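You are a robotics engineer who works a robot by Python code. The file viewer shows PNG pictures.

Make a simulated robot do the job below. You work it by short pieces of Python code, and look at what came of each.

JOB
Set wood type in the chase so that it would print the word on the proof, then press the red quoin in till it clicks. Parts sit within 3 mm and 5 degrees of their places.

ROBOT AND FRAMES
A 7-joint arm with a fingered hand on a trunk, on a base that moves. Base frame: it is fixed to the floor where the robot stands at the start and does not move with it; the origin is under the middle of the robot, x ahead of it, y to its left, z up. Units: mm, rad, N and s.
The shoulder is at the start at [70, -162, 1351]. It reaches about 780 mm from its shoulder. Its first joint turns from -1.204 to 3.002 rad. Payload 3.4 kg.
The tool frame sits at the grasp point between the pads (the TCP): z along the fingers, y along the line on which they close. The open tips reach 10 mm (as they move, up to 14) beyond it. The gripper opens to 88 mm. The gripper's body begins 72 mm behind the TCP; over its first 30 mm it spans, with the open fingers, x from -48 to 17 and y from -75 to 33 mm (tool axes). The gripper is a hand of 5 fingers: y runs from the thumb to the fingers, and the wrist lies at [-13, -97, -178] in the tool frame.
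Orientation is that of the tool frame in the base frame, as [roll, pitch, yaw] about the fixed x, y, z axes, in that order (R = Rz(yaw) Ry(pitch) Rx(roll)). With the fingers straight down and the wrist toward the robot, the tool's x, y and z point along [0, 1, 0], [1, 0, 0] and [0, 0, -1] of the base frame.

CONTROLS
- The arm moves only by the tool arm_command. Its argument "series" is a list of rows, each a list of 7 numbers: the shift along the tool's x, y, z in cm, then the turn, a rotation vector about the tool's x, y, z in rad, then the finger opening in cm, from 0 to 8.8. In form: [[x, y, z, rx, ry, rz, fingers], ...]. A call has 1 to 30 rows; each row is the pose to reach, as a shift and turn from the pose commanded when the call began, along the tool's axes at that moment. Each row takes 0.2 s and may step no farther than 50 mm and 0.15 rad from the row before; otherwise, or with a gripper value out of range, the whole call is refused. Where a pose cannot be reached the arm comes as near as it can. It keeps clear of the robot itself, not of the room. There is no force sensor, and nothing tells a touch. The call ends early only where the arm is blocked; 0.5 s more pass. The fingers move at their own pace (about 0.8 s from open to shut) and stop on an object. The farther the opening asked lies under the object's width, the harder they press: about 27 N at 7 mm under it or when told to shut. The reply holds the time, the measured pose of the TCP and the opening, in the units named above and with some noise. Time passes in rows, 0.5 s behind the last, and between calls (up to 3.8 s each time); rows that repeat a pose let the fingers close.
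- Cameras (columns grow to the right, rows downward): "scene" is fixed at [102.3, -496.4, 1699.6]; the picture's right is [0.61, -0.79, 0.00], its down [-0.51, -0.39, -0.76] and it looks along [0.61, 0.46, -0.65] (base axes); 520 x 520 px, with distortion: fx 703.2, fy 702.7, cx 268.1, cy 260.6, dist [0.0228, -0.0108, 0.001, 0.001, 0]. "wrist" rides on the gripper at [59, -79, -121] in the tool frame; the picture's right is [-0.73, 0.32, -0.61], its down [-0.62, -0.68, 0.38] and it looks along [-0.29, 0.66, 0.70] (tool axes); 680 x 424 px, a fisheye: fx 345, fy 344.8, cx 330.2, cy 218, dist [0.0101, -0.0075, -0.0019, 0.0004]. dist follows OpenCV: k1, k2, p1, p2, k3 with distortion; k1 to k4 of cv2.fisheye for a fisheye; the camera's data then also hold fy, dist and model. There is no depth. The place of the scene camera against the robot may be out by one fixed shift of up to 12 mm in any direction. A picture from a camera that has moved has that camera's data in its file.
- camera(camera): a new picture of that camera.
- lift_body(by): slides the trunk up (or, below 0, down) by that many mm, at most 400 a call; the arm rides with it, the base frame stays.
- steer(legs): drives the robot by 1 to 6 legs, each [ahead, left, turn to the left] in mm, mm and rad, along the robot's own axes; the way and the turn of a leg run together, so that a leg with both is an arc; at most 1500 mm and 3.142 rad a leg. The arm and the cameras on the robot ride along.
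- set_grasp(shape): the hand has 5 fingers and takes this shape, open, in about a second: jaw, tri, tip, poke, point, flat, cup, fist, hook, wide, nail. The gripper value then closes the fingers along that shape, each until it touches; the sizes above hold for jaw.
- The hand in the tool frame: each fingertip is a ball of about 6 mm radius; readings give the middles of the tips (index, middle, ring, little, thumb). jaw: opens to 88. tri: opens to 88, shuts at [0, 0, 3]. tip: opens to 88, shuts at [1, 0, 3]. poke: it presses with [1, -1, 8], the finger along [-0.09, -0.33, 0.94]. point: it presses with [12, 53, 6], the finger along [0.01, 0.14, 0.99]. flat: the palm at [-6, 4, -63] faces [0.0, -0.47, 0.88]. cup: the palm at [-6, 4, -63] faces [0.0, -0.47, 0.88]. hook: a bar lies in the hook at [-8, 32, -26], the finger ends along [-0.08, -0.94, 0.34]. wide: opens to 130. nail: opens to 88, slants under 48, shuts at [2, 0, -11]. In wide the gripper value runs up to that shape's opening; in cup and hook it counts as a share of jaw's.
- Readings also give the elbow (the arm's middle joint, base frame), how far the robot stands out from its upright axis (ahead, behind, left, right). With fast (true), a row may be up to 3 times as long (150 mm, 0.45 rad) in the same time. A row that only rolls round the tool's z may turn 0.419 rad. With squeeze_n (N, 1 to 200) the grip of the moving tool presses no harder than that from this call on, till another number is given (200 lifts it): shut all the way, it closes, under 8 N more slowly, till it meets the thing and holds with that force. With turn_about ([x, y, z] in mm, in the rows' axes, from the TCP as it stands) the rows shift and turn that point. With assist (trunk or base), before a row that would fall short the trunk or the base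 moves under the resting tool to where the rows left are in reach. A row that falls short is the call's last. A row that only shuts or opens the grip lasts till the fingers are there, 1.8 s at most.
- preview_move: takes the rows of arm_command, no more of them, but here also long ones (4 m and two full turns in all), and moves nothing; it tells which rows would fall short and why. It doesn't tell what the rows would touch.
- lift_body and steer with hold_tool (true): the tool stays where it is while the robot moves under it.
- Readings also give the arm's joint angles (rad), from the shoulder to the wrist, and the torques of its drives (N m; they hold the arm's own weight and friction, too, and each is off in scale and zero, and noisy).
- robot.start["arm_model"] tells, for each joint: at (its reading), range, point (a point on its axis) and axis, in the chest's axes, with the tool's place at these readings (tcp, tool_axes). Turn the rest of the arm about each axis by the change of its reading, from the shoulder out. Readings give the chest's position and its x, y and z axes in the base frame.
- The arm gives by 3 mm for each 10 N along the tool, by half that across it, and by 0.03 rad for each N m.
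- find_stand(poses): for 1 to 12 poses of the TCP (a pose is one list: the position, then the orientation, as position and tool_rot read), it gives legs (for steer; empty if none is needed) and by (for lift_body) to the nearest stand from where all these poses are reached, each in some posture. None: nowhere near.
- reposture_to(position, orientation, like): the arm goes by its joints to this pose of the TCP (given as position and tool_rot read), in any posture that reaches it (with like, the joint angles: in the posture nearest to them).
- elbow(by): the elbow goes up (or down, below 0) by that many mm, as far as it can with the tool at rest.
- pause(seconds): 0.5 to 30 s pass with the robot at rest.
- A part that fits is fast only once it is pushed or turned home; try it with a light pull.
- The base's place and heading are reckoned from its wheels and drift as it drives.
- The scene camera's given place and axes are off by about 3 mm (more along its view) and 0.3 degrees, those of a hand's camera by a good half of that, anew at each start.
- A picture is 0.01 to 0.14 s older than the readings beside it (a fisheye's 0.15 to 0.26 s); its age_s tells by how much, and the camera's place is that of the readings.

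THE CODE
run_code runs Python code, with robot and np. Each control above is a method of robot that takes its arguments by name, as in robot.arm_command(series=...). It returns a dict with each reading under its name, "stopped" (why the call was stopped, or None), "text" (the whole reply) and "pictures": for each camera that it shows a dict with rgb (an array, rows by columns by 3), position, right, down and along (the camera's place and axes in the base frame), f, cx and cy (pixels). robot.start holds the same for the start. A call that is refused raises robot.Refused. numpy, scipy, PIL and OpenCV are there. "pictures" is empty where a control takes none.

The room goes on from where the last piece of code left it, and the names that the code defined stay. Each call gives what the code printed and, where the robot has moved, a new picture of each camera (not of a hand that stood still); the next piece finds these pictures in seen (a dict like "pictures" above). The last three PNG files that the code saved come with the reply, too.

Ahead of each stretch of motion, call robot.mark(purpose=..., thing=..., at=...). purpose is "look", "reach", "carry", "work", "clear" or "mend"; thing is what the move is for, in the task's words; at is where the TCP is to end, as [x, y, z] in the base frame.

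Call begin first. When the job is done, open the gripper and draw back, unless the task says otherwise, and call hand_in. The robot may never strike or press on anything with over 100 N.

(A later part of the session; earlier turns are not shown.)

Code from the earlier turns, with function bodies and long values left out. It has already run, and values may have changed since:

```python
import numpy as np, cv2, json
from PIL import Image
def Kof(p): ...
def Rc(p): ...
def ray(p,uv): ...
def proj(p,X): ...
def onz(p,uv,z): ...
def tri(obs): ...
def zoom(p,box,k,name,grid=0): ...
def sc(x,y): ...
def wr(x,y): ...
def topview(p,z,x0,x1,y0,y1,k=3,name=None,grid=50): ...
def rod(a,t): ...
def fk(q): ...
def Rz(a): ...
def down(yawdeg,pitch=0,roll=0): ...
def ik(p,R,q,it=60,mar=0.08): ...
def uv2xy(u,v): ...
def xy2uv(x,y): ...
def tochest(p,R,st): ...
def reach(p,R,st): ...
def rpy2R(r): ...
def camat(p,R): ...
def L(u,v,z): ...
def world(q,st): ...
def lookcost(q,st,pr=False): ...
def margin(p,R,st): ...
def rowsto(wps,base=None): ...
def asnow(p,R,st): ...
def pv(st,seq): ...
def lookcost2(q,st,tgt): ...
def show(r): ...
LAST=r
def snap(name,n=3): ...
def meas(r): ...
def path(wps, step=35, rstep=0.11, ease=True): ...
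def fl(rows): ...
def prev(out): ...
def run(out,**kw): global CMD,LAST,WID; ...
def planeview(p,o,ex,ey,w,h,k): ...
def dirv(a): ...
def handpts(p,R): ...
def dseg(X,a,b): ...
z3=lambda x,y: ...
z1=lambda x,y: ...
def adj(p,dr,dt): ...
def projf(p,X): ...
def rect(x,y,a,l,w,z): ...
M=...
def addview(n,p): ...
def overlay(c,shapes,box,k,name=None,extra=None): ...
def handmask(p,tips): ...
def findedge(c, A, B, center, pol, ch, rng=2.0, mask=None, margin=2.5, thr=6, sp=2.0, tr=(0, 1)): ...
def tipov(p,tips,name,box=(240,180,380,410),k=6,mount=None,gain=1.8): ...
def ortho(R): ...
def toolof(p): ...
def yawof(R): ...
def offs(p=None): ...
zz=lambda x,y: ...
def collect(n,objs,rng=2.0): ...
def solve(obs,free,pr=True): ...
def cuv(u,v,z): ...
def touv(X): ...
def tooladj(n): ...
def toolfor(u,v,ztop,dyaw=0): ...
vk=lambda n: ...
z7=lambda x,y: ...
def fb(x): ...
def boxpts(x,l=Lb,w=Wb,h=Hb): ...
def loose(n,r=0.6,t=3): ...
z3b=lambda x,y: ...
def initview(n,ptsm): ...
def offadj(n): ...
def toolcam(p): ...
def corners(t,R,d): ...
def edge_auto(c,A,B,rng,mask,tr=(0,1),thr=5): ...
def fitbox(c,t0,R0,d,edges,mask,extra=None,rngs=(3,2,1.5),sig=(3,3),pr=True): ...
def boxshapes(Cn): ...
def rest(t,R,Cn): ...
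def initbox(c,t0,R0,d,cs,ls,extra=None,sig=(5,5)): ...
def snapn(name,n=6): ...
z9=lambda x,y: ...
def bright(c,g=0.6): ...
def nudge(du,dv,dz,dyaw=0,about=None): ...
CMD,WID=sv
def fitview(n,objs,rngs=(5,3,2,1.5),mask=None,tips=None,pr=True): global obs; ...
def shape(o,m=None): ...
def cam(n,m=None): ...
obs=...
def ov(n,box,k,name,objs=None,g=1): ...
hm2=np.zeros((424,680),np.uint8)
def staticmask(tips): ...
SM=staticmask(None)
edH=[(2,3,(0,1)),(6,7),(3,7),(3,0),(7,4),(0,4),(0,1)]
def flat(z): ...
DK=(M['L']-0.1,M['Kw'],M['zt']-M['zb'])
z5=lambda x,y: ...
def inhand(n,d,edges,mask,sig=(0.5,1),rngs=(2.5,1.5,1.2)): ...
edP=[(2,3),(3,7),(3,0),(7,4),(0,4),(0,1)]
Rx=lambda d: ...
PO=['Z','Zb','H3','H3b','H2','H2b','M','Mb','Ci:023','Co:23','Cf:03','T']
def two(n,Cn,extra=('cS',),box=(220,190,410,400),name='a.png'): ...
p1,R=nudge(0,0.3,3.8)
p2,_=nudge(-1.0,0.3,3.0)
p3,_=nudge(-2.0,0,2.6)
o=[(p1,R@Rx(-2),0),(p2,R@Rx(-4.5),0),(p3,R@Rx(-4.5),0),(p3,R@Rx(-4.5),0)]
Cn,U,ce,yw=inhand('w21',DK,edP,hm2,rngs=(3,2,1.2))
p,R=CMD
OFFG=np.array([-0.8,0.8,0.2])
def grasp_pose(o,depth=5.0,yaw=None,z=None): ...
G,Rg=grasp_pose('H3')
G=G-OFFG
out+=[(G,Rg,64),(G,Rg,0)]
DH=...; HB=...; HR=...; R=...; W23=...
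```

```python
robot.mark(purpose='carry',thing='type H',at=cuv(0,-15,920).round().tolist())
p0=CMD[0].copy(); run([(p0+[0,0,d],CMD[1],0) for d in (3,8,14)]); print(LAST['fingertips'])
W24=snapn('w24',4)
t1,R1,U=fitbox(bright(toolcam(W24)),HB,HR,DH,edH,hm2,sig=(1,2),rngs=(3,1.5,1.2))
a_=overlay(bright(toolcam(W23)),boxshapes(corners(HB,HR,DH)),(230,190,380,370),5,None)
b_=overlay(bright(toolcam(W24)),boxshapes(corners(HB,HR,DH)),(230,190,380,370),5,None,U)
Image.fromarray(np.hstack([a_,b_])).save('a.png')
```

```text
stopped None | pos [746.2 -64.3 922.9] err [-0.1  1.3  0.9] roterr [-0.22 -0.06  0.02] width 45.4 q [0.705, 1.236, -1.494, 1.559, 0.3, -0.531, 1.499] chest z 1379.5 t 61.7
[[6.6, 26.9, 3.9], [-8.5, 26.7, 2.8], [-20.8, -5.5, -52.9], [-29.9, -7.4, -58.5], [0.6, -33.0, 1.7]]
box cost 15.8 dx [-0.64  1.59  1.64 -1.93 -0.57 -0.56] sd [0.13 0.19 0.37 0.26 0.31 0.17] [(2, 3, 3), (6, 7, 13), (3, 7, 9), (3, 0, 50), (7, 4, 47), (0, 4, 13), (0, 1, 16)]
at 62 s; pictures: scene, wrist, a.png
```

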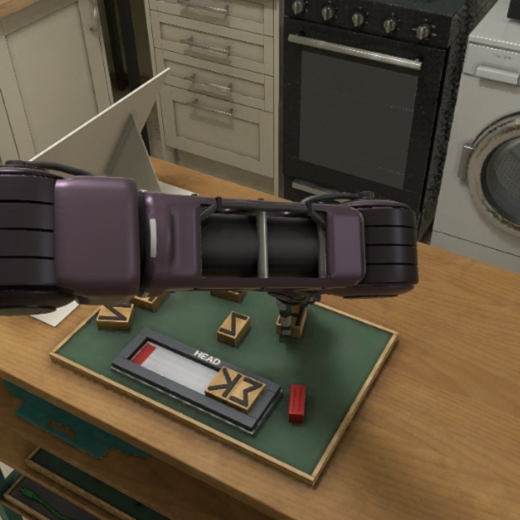

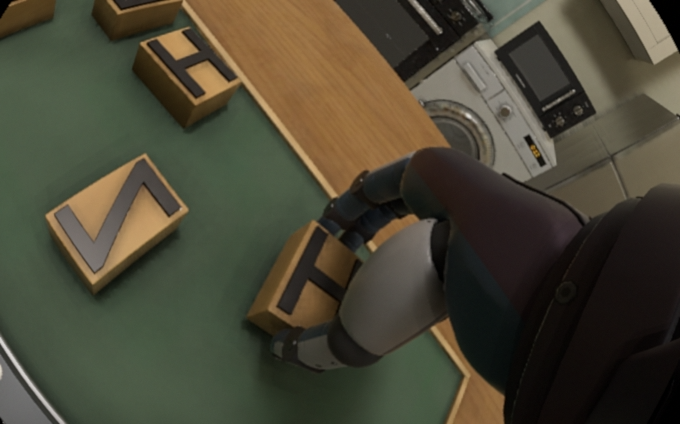

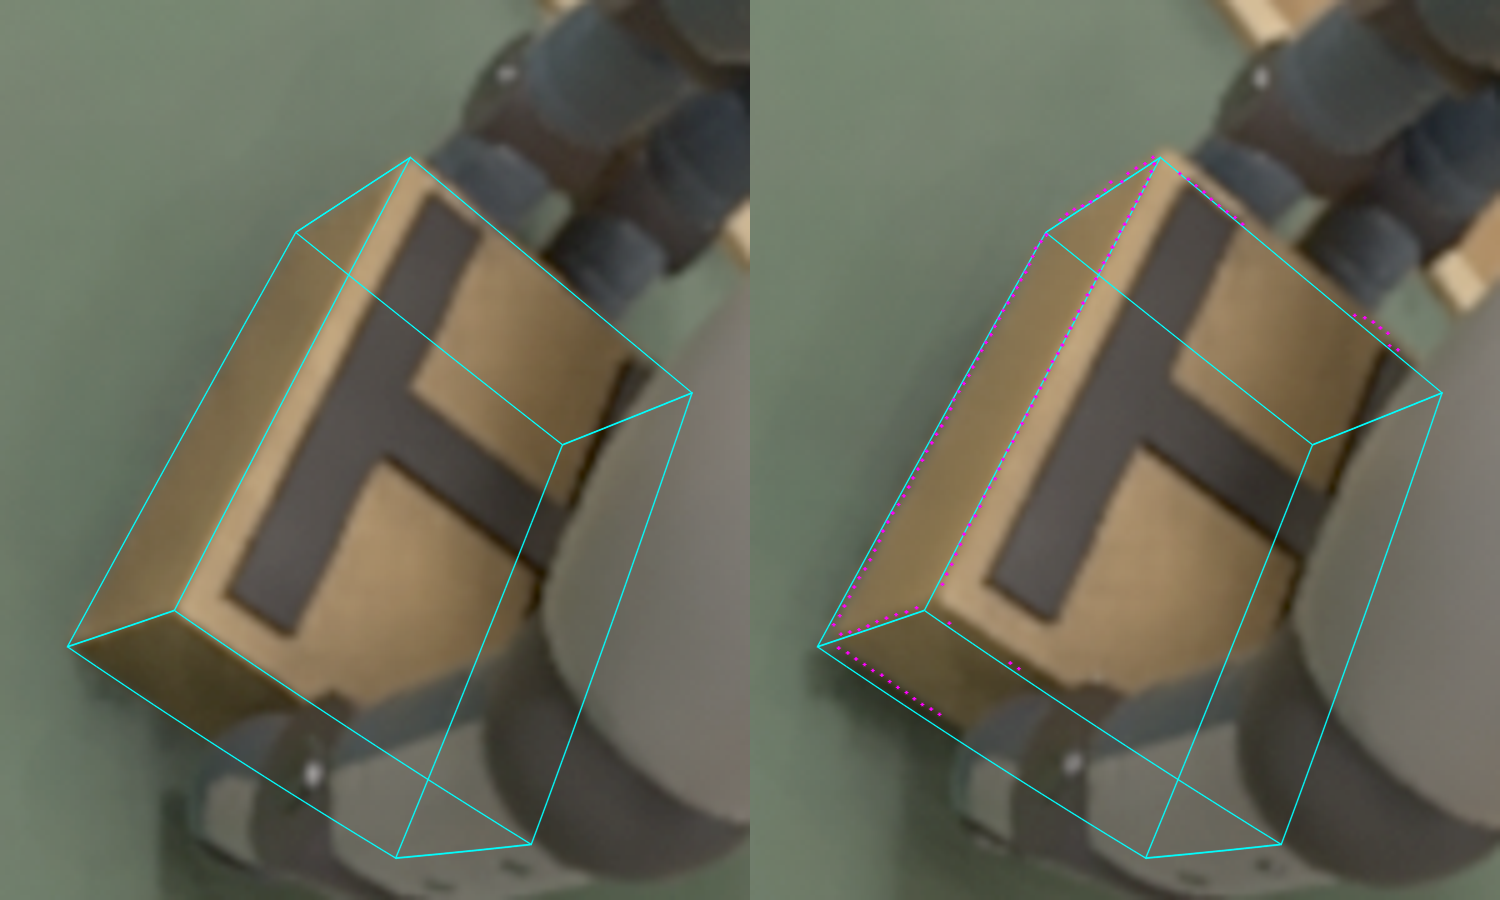

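```python
t1,R1,U=fitbox(bright(toolcam(W24)),HB+[0,1.2,0],HR,DH,edH,hm2,sig=(1,2),rngs=(1.5,1.2))
r=robot.pause(seconds=0.8); print(r['width'],r['fingertips'])
W25=snapn('w25',4)
t2,R2,U=fitbox(bright(toolcam(W25)),t1,R1,DH,edH,hm2,sig=(1,2),rngs=(2,1.2))
a_=overlay(bright(toolcam(W24)),boxshapes(corners(t1,R1,DH)),(230,190,380,370),5,None)
b_=overlay(bright(toolcam(W25)),boxshapes(corners(t1,R1,DH)),(230,190,380,370),5,None,U)
Image.fromarray(np.hstack([a_,b_])).save('a.png'); print(t1,t2)
```

```text
box cost 5.6 dx [ 0.02 -0.05 -0.86  0.51 -0.67 -0.18] sd [0.12 0.18 0.33 0.24 0.27 0.14] [(2, 3, 12), (6, 7, 12), (3, 7, 10), (3, 0, 50), (7, 4, 46), (0, 4, 13), (0, 1, 26)]
45.6 [[6.6, 26.9, 3.9], [-8.5, 26.7, 2.8], [-21.0, -5.1, -53.4], [-30.7, -5.9, -58.3], [-0.1, -32.8, 2.4]]
box cost 4.5 dx [ 0.24 -0.09  0.   -0.16 -0.36  0.5 ] sd [0.12 0.18 0.33 0.24 0.27 0.14] [(2, 3, 13), (6, 7, 13), (3, 7, 11), (3, 0, 50), (7, 4, 46), (0, 4, 13), (0, 1, 26)]
[-0.63345843 -3.11859489 -5.46441926] [-0.39252388 -3.20594358 -5.46431194]
at 63 s; pictures: scene, wrist, a.png
```

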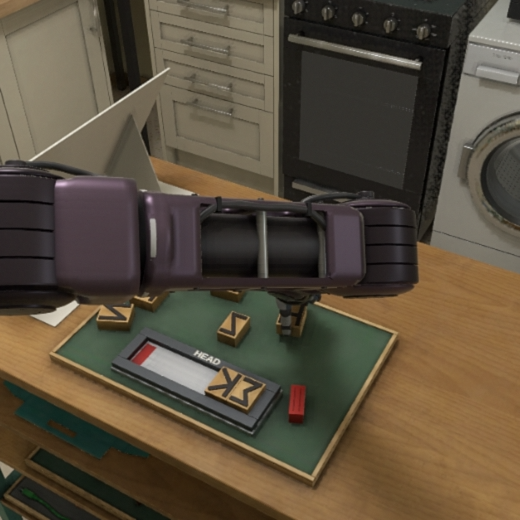

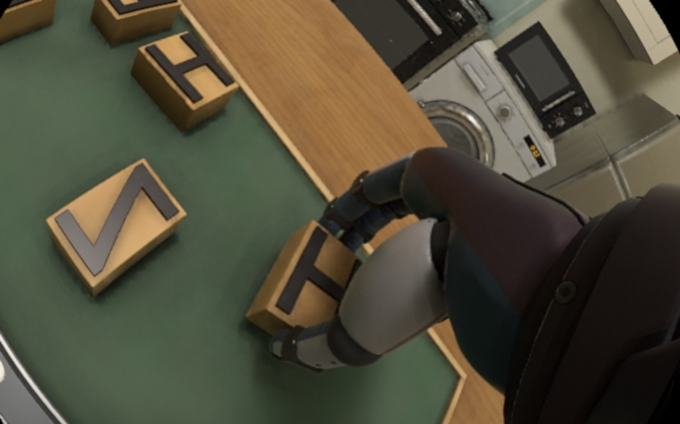

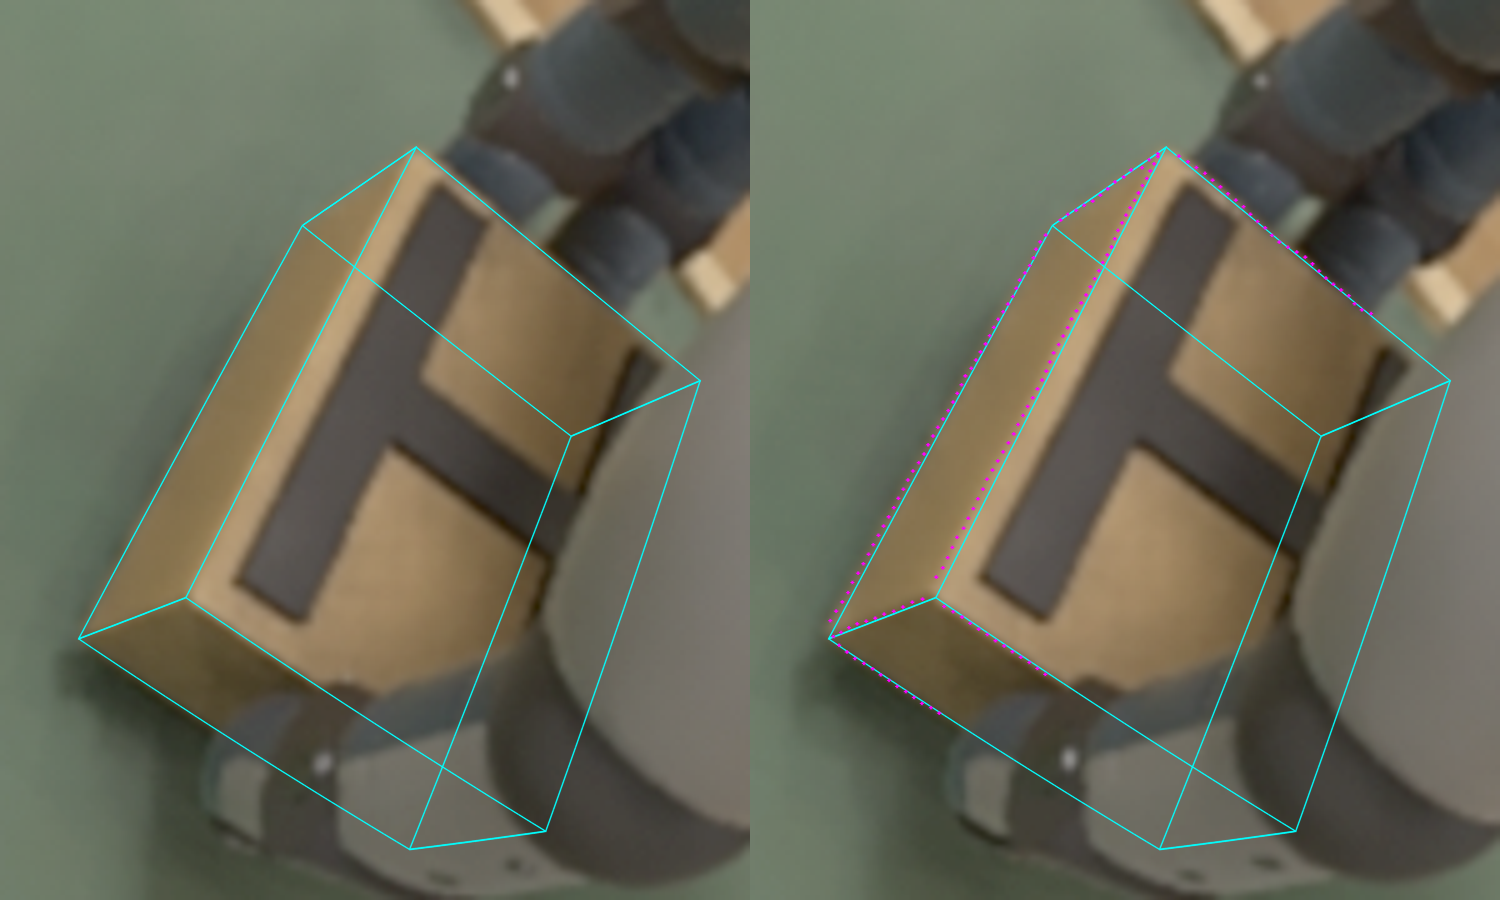

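```python
HB=t2+np.array([-0.15,0.2,0.3]); HR=R2
OFFP=np.array([-1.7,0.4,0.2])
def level_tool(u,v,ztop):
    _,R=toolfor(u,v,ztop); R=down(yawof(R)-0.1); return cuv(u,v,ztop)-R@HB-OFFP,R
vH=M['cKv']+M['Kw']/2+DH[1]/2+4
Ph,Rh=level_tool(0,vH,M['zc']+2.5+DH[2]); print(Ph.round(1),yawof(Rh))
p0=CMD[0].copy()
out=path([(np.r_[p0[:2]+[-6,1],940],down(22),0),(np.r_[(p0*.5+Ph*.5)[:2],950],down(14),0),(np.r_[Ph[:2]+[8,4],943],down(7.5),0),(Ph+[0,0,7],Rh,0),(Ph,Rh,0)],step=17,rstep=0.1)+[(Ph,Rh,0)]
print(len(out),prev(out),[x[0].round().tolist()+[round(corners(x[0]+x[1]@HB,x[1]@HR,DH)[:,2].min())] for x in out])
if prev(out).startswith('every'):
    run(out); print(LAST['fingertips'],LAST['joint torques']); W26=snapn('w26',4)
    for i in range(6): M['w26_%d'%i]=M['w22_%d'%i]
    PO=['Z','Zb','H2','H2b','M','Mb','N','Nb','Ci:023','Co:23','Cf:03','T']
    a,b=fitview('w26',PO,mask=SM)
    Cn,U,ce,yw=inhand('w26',DH,edH,hm2); two('w26',Cn,('cK',))
```

```text
[580.8 -21.7 928.8] 7.083126539144787
14 every row is in reach [[744.0, -65.0, 932.0, 916], [737.0, -64.0, 941.0, 925], [725.0, -61.0, 945.0, 929], [709.0, -57.0, 947.0, 931], [691.0, -52.0, 949.0, 933], [672.0, -46.0, 950.0, 934], [656.0, -41.0, 950.0, 934], [640.0, -35.0, 949.0, 933], [624.0, -27.0, 948.0, 932], [608.0, -21.0, 947.0, 931], [594.0, -18.0, 944.0, 928], [581.0, -22.0, 937.0, 921], [581.0, -22.0, 929.0, 913], [581.0, -22.0, 929.0, 913]]
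stopped None | pos [580.7 -20.9 927.8] err [-0.1  0.8 -1. ] roterr [0.2  0.23 0.09] width 45.8 q [0.557, 1.122, -1.546, 2.122, 0.014, -1.337, 2.039] chest z 1379.3 t 65.6
[[7.6, 26.1, 4.5], [-8.5, 26.7, 2.8], [-21.5, -3.9, -54.6], [-31.7, -5.2, -59.0], [1.5, -33.3, 3.3]] [5.88, 8.29, 3.47, 2.28, -0.54, -0.22, 0.03]
cost 36.7 w26_0 0.05±0.04; w26_1 -0.04±0.04; w26_2 -0.06±0.04; w26_3 2.04±0.20; w26_4 0.26±0.16; w26_5 -1.88±0.11
offset [-1.44  0.28  1.55] [ 0.04  0.39 -0.03]
box cost 8.9 dx [ 0.38 -0.16 -0.09 -0.18  0.45  0.16] sd [0.1  0.15 0.28 0.23 0.27 0.15] [(2, 3, 14), (6, 7, 13), (3, 7, 11), (3, 0, 46), (7, 4, 39), (0, 4, 10), (0, 1, 26)]
bottom corners (u,v,z) [[25.5, 7.5, 914.6], [25.3, -30.8, 914.8], [-25.4, -30.5, 915.0], [-25.2, 7.8, 914.7]]
bottom centre [ 7.0000e-02 -1.1520e+01  9.1479e+02] yaw -0.29
without slip [ 1.7000e-01 -1.2060e+01  9.1471e+02]
at 66 s; pictures: scene, wrist, a.png
```

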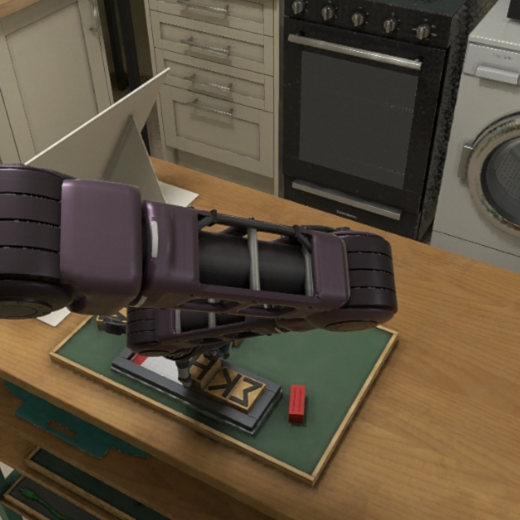

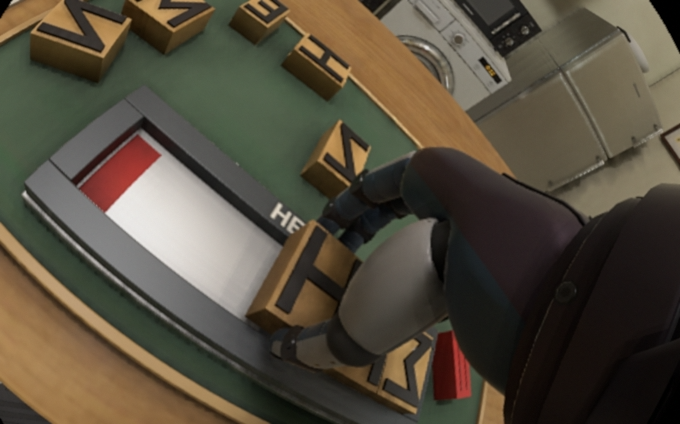

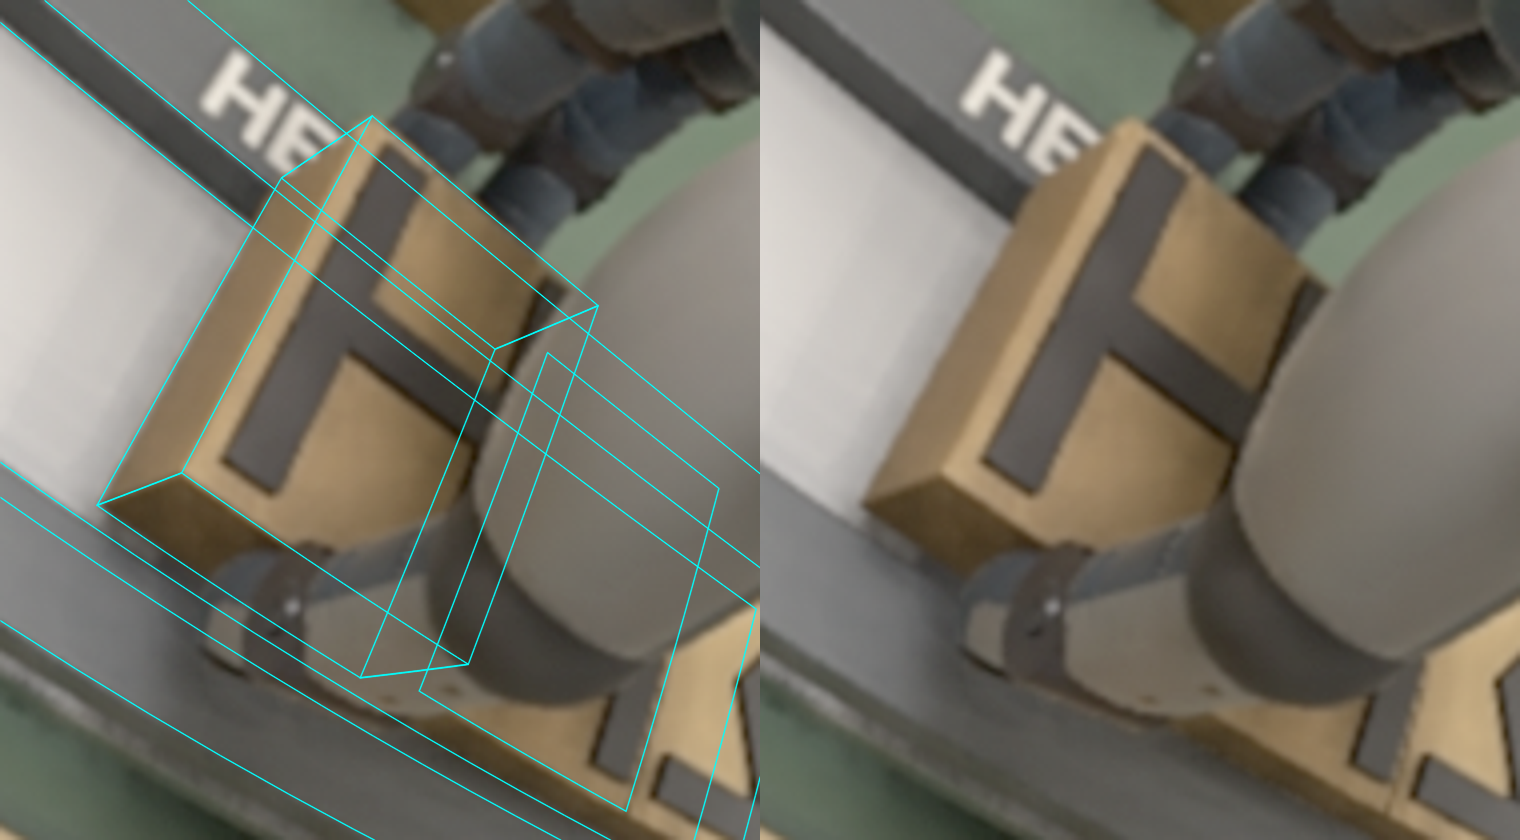

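```python
r=robot.pause(seconds=0.5); W27=snapn('w27',4)
for i in range(6): M['w27_%d'%i]=M['w26_%d'%i]
a,b=fitview('w27',PO,mask=SM)
Cn,U,ce,yw=inhand('w27',DH,edH,hm2); two('w27',Cn,('cK',)); print(r['joint torques'],offs(W27))
```

```text
cost 36.2 w27_0 0.03±0.04; w27_1 -0.07±0.04; w27_2 -0.10±0.04; w27_3 0.79±0.20; w27_4 0.75±0.16; w27_5 -0.74±0.11
offset [-1.5   0.45 -0.12] [0.01 0.43 0.01]
box cost 9.9 dx [ 0.4  -0.16 -0.08 -0.15  0.49  0.09] sd [0.1  0.16 0.28 0.24 0.27 0.14] [(2, 3, 14), (6, 7, 13), (3, 7, 11), (3, 0, 48), (7, 4, 40), (0, 4, 10), (0, 1, 26)]
bottom corners (u,v,z) [[25.4, 7.7, 912.9], [25.3, -30.6, 913.1], [-25.4, -30.4, 913.3], [-25.3, 7.9, 913.1]]
bottom centre [  0.   -11.32 913.12] yaw -0.18
without slip [ 1.1000e-01 -1.1900e+01  9.1304e+02]
[6.86, 8.95, 3.67, 2.56, -0.48, -0.31, -0.02] (array([-0.87603195,  1.22358411, -0.77316015]), array([ 0.02559573,  0.38262201, -0.10442394]))
at 66 s; pictures: scene, wrist, a.png
```

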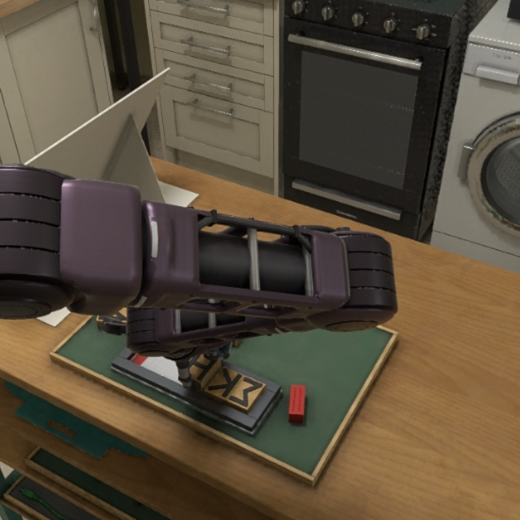

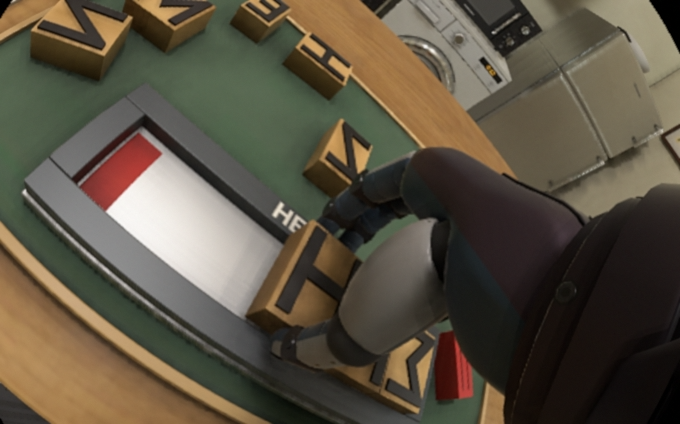

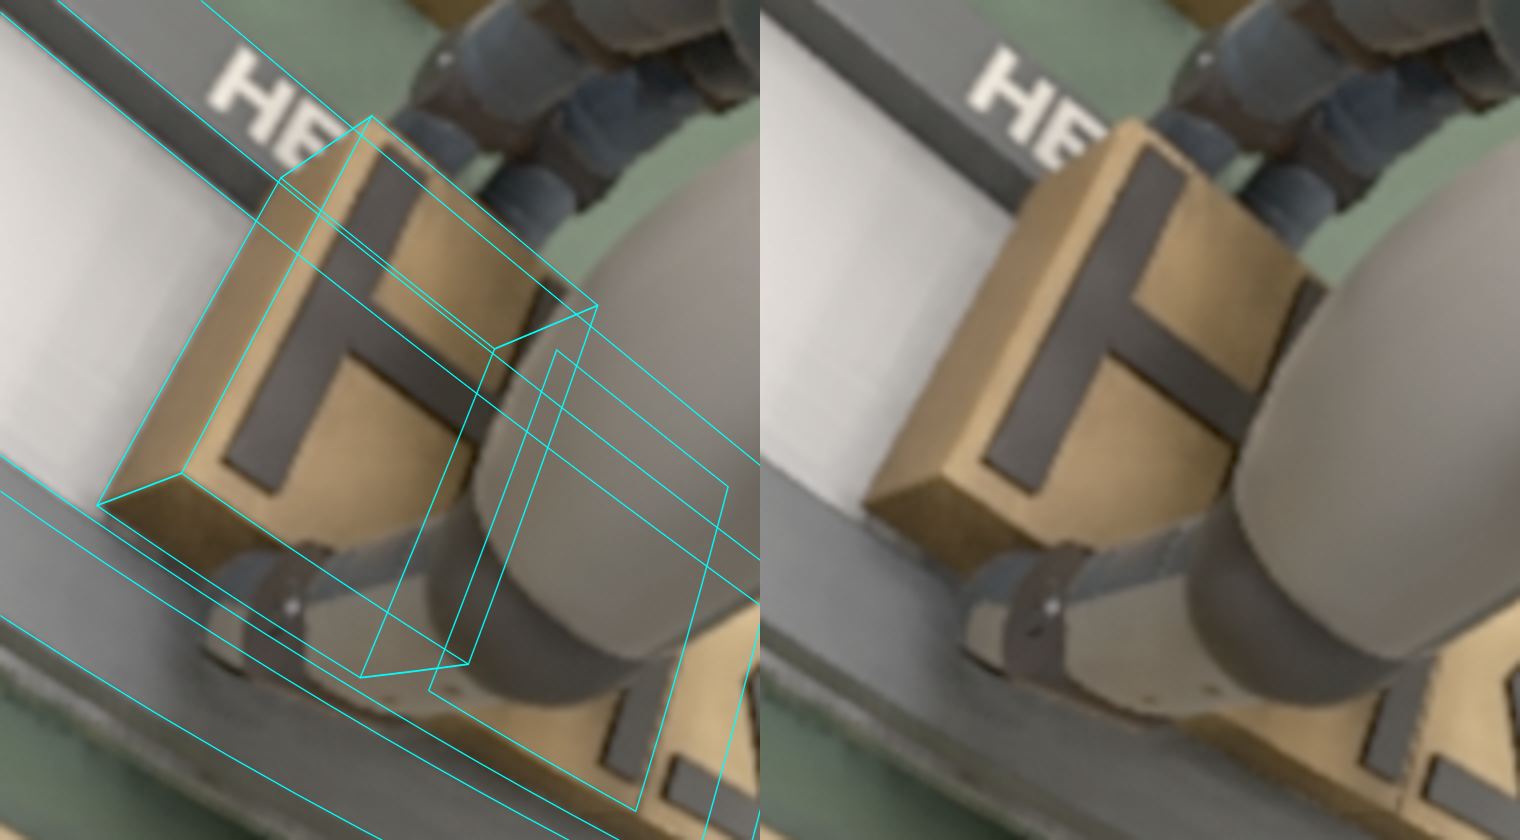

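```python
def look(n,prevn,objs=None,d=None,edges=None,extra=(),pause=False):
    if pause: robot.pause(seconds=0.5)
    snapn(n,4)
    for i in range(6): M[n+'_%d'%i]=M[prevn+'_%d'%i]
    a,b=fitview(n,objs or PO,mask=SM,pr=False)
    if d is None: return a
    Cn,U,ce,yw=inhand(n,d,edges or edP,hm2); two(n,Cn,extra); return a,ce,yw,Cn
base=list(CMD)
run([(*nudge(0,0,-2.2,0.15),0),(*nudge(0,0,-4.2,0.15),0),(*nudge(0,0,-4.2,0.15),0)]); print(LAST['joint torques'])
a,ce,yw,Cn=look('w28','w27',d=DH,extra=('cK',))
if ce[2]<909.9 and np.ptp(Cn[4:,2])<1.5:
    run([(*nudge(0,-2.2,-1.5),0),(*nudge(0,-4.8,-2.6),0),(*nudge(0,-4.8,-2.6),0)]); print(LAST['joint torques'])
    a,ce,yw,Cn=look('w29','w28',d=DH,extra=('cK',))
```

```text
stopped None | pos [580.4 -20.9 923.9] err [-0.4  0.8 -0.7] roterr [ 0.2   0.23 -0.06] width 44.6 q [0.552, 1.115, -1.546, 2.107, 0.009, -1.328, 2.042] chest z 1378.2 t 67.0
[6.49, 8.81, 3.78, 2.45, -0.53, -0.34, -0.03]
offset [-1.18  0.63  0.17] [-0.01  0.39 -0.18]
box cost 7.3 dx [-0.1   0.08  0.01  0.08 -0.58 -1.11] sd [0.14 0.23 0.37 0.31 0.27 0.16] [(2, 3, 12), (3, 7, 11), (3, 0, 49), (7, 4, 42), (0, 4, 9), (0, 1, 26)]
bottom corners (u,v,z) [[25.5, 7.5, 908.5], [26.2, -30.8, 909.4], [-24.5, -31.6, 909.8], [-25.2, 6.6, 908.8]]
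bottom centre [ 5.2000e-01 -1.2070e+01  9.0912e+02] yaw 0.99
without slip [ 4.6000e-01 -1.1760e+01  9.0912e+02]
stopped None | pos [581.2 -26.3 922.2] err [-0.2  0.2  0.2] roterr [ 0.22  0.12 -0.06] width 45.0 q [0.543, 1.126, -1.548, 2.103, -0.002, -1.312, 2.049] chest z 1378.2 t 67.7
[5.46, 9.57, 3.27, 2.05, -0.39, -0.42, 0.0]
offset [-1.39  2.88  1.43] [ 0.02  0.39 -0.14]
box cost 7.6 dx [ 0.08 -0.08  0.08  0.03  0.36 -0.45] sd [0.14 0.23 0.37 0.32 0.28 0.16] [(2, 3, 13), (3, 7, 11), (3, 0, 48), (7, 4, 43), (0, 4, 7), (0, 1, 28)]
bottom corners (u,v,z) [[25.7, 5.2, 907.4], [25.9, -33.1, 907.7], [-24.8, -33.4, 908.0], [-25.0, 4.9, 907.7]]
bottom centre [ 4.4000e-01 -1.4090e+01  9.0771e+02] yaw 0.36
without slip [ 5.3000e-01 -1.4300e+01  9.0779e+02]
at 68 s; pictures: scene, wrist, a.png
```

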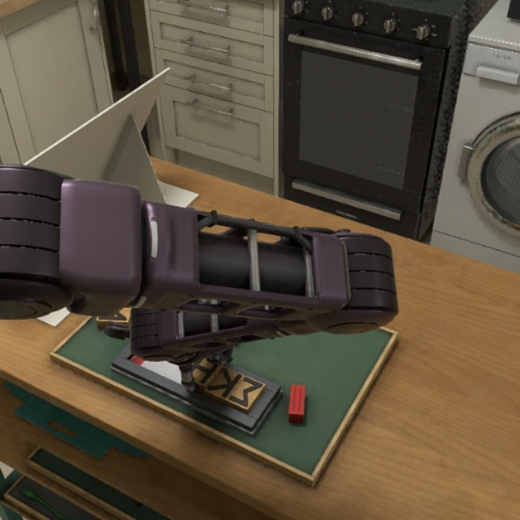

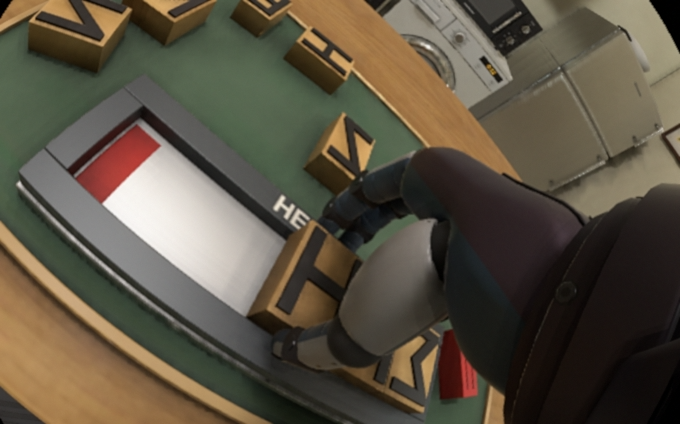

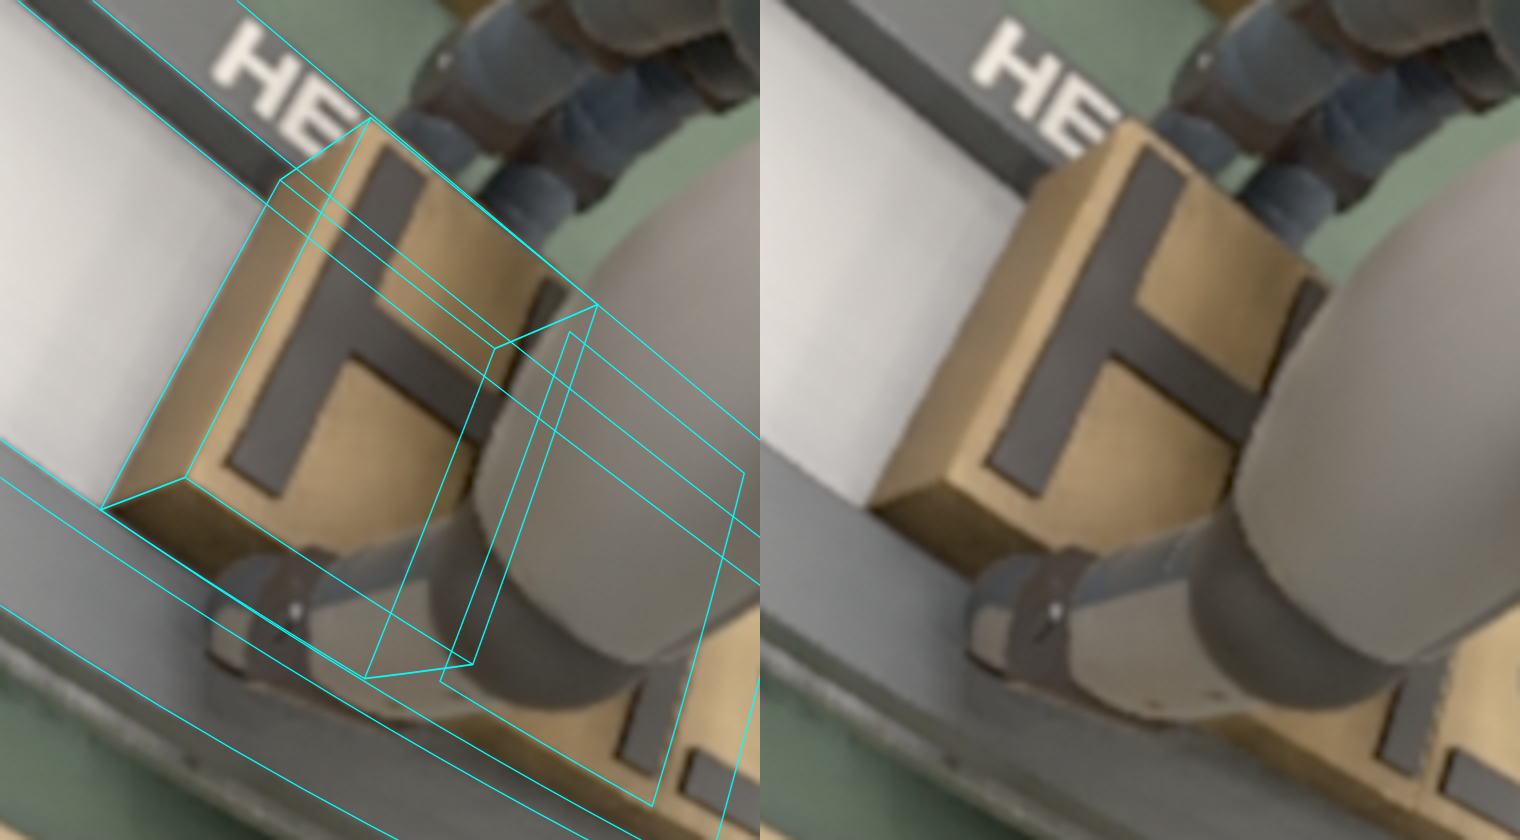

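```python
robot.mark(purpose='clear',thing='type H',at=(CMD[0]+[0,0,25]).round().tolist())
p,R=CMD
run([(p,R,56),(p,R,56)]); print(LAST['joint torques'])
look('w30','w29')
M.update(cH3u=0.,cH3v=-15.5,cH3a=0.)
t0,R0,U=fitbox(bright(cam('w30')),cuv(0,-15.5,M['zs']),Rz(np.radians(M['Ca'])),DH,[(2,3),(3,0),(7,4,(0.2,1)),(0,4),(0,1)],hm2,sig=(1.5,1),rngs=(3,1.5))
print(touv(corners(t0,R0,DH)[:4]).round(1)); two('w30',corners(t0,R0,DH),('cK',))
vN=-15.5+19.1+20.65+4
for yaw in (M['Na'],M['Na']+180):
    G,Rg=grasp_pose('N',yaw=yaw); Pp=cuv(3,vN,928)
    o=[(p+[0,0,30],R,60),((p+G)/2+[20,0,50],down((yaw+7)/2),60),(G+[0,0,35],Rg,60),(G,Rg,60),(G+[0,0,35],Rg,60),((Pp+G)/2+[20,0,50],down((yaw+7)/2),60),(Pp+[0,0,15],R,60),(Pp-[0,0,7],R,60)]
    print(yaw,prev(o)[:200])
```

```text
stopped None | pos [581.1 -26.6 922. ] err [-0.3 -0.1  0. ] roterr [ 0.2   0.23 -0.06] width 56.6 q [0.541, 1.126, -1.548, 2.103, -0.002, -1.314, 2.049] chest z 1378.2 t 69.3
[6.3, 8.39, 3.54, 2.41, -0.43, -0.32, -0.02]
offset [-1.32  0.51  0.63] [ 0.02  0.36 -0.17]
box cost 4.8 dx [ 0.04  0.03  0.15 -0.1  -0.1   0.15] sd [0.52 0.22 0.87 0.31 0.59 0.24] [(2, 3, 13), (3, 0, 49), (7, 4, 46), (0, 4, 10), (0, 1, 34)]
[[ 25.4   3.7 921.7]
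 [ 25.5 -34.6 921.8]
 [-25.3 -34.7 921.7]
 [-25.4   3.6 921.6]]
-58.53959052886417 every row is in reach
121.46040947113583 every row is in reach
at 69 s; pictures: scene, wrist, a.png
```

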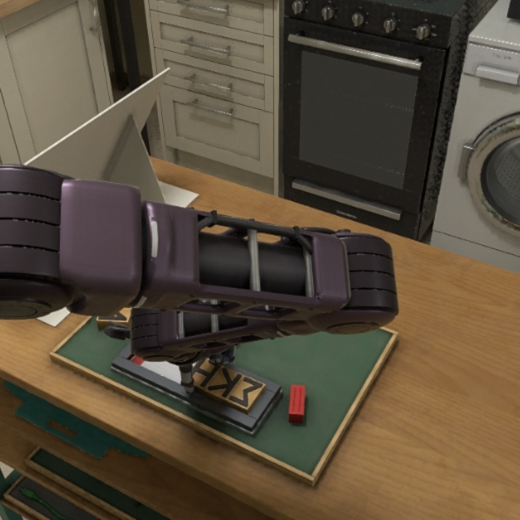

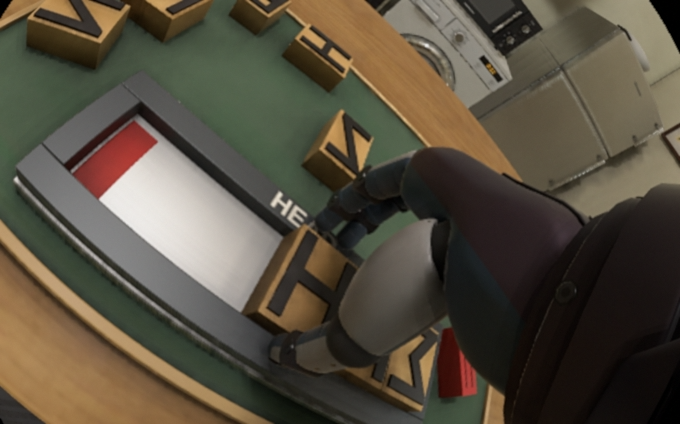

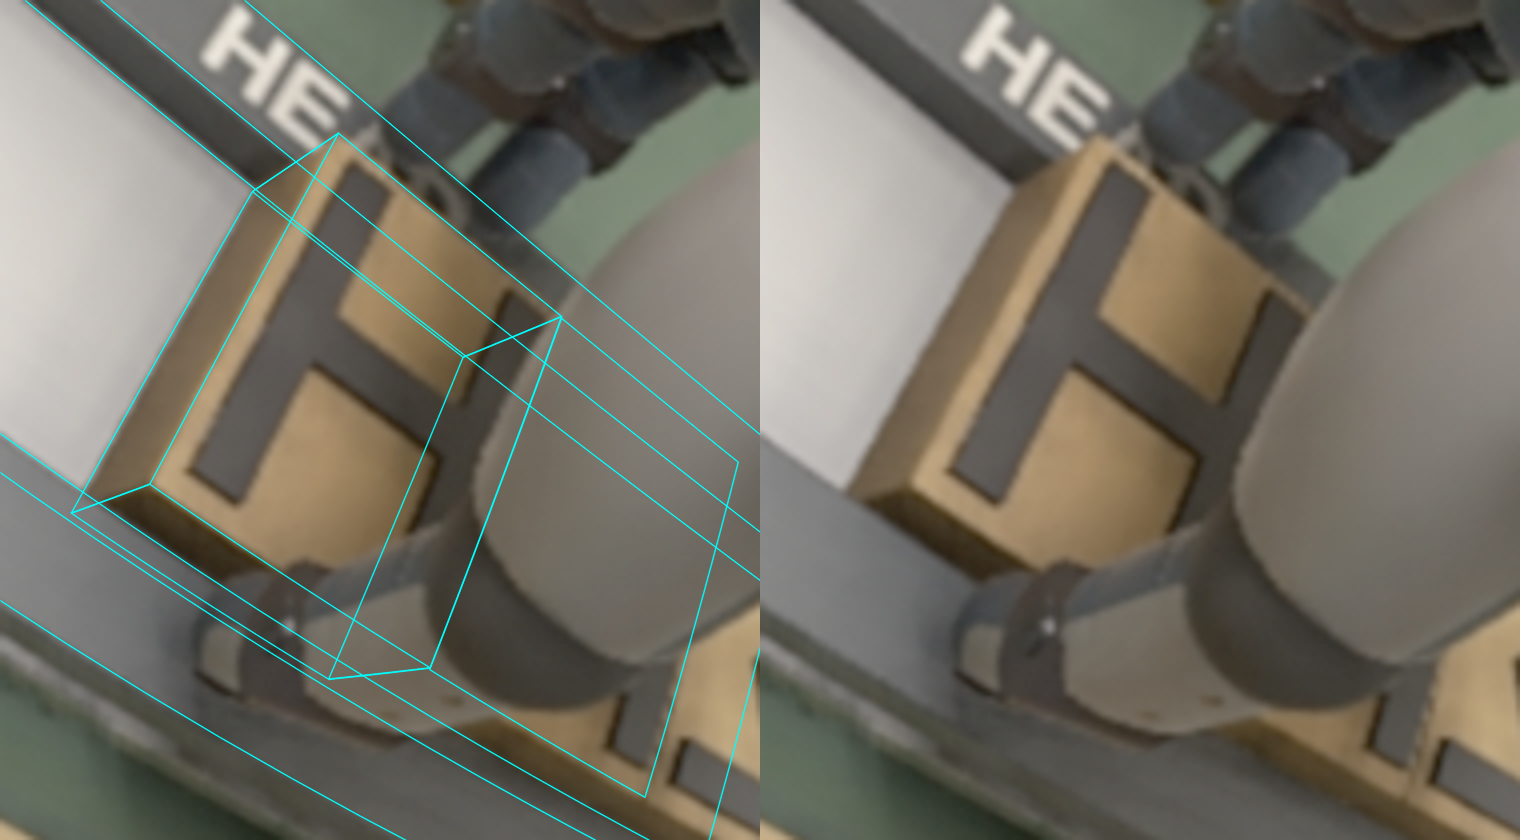

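```python
G,Rg=grasp_pose('N',yaw=M['Na']+180,depth=4.8); OFFN=np.array([0.5,1.5,0.3]); G=G-OFFN
p,R=CMD
run([(p+[0,0,8],R,57),(p+[0,0,22],R,60)])
robot.mark(purpose='reach',thing='type N',at=G.round().tolist())
out=path([(p*0.88+G*0.12+[3,0,38],down(18),64),(p*0.5+G*0.5+[15,0,52],down(68),64),(p*0.08+G*0.92+[0,0,44],down(116),66),(G+[0,0,22],Rg,66),(G,Rg,66)],step=22,rstep=0.135)
out+=[(G,Rg,66),(G,Rg,0)]
print(prev(out),[x[0].round().tolist()+[round(yawof(x[1]))] for x in out])
def held(n,o,d,objs,yaw,z=None,t0=None,edges=None):
    global HB,HR
    snapn(n,4)
    for i in range(6): M[n+'_%d'%i]=0.
    a,b=fitview(n,objs,mask=SM,rngs=(6,4,2,1.5))
    c=bright(cam(n)); P,R=tooladj(n); z=z or M['zt']
    t0=P+R@[-0.6,-3.3,0]; t0[2]=z
    t0,R0,U=fitbox(c,t0,Rz(np.radians(yaw)),d,edges or edH,hm2,flat(z),rngs=(5,3,1.5,1.2))
    HB,HR=R.T@(t0-P),R.T@R0; print(HB.round(2),'tips',((np.array(LAST['fingertips'])[[0,1,4]]-HB)@HR).round(1))
    overlay(c,boxshapes(corners(t0,R0,d))+[shape(x.split(':')[0]) for x in objs],(0,0,440,424),3,'a.png',np.vstack([o[4] for o in obs]+[U]))
DN=(M['L']-0.1,41.0,M['zt']-M['zb'])
if prev(out).startswith('every'):
    run(out,squeeze_n=6); print(LAST['fingertips'])
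    held('w31','N',DN,['Ci','Co','Cf','T'],M['Na']+180)
```

```text
stopped None | pos [581.4 -25.9 945.1] err [-0.   0.6  1.1] roterr [ 0.1   0.1  -0.06] width 59.7 q [0.56, 1.166, -1.527, 2.182, 0.033, -1.353, 2.021] chest z 1378.1 t 70.1
every row is in reach [[583.0, -18.0, 950.0, 11], [586.0, -2.0, 958.0, 18], [589.0, 11.0, 961.0, 26], [593.0, 23.0, 963.0, 33], [596.0, 34.0, 965.0, 41], [599.0, 44.0, 966.0, 48], [601.0, 55.0, 967.0, 56], [603.0, 66.0, 967.0, 63], [603.0, 77.0, 967.0, 70], [602.0, 90.0, 967.0, 78], [600.0, 103.0, 965.0, 85], [598.0, 116.0, 964.0, 93], [596.0, 130.0, 961.0, 100], [594.0, 143.0, 958.0, 108], [593.0, 156.0, 954.0, 115], [594.0, 170.0, 940.0, 120], [594.0, 173.0, 919.0, 121], [594.0, 173.0, 908.0, 121], [594.0, 173.0, 908.0, 121], [594.0, 173.0, 908.0, 121]]
stopped None | pos [594.  173.7 907.5] err [-0.4  0.4 -0.6] roterr [-0.13 -0.08  0.09] width 49.0 q [1.127, 0.658, -1.936, 1.229, -0.85, 0.527, 1.719] chest z 1379.4 t 77.3
[[7.3, 28.9, 4.6], [-6.5, 30.2, 3.6], [-21.3, -6.5, -46.5], [-30.7, -7.0, -51.7], [1.0, -32.9, 1.5]]
cost 14.4 w31_0 0.06±0.08; w31_1 0.25±0.09; w31_2 -0.08±0.06; w31_3 0.91±0.20; w31_4 -0.84±0.22; w31_5 0.23±0.14
offset [-0.08  3.44 -0.4 ] [ 0.07 -0.18 -0.07]
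box cost 18.6 dx [-1.14  2.35 -0.01 -0.36  0.73  3.34] sd [0.07 0.13 0.14 0.21 0.33 0.23] [(2, 3, 12), (6, 7, 13), (3, 0, 12), (7, 4, 10), (0, 4, 10), (0, 1, 20)]
[-0.87 -0.7  -5.49] tips [[ 30.    6.2 -10.3]
 [ 30.5  -7.6  -9. ]
 [-32.    3.7  -7. ]]
at 77 s; pictures: scene, wrist, a.png
```

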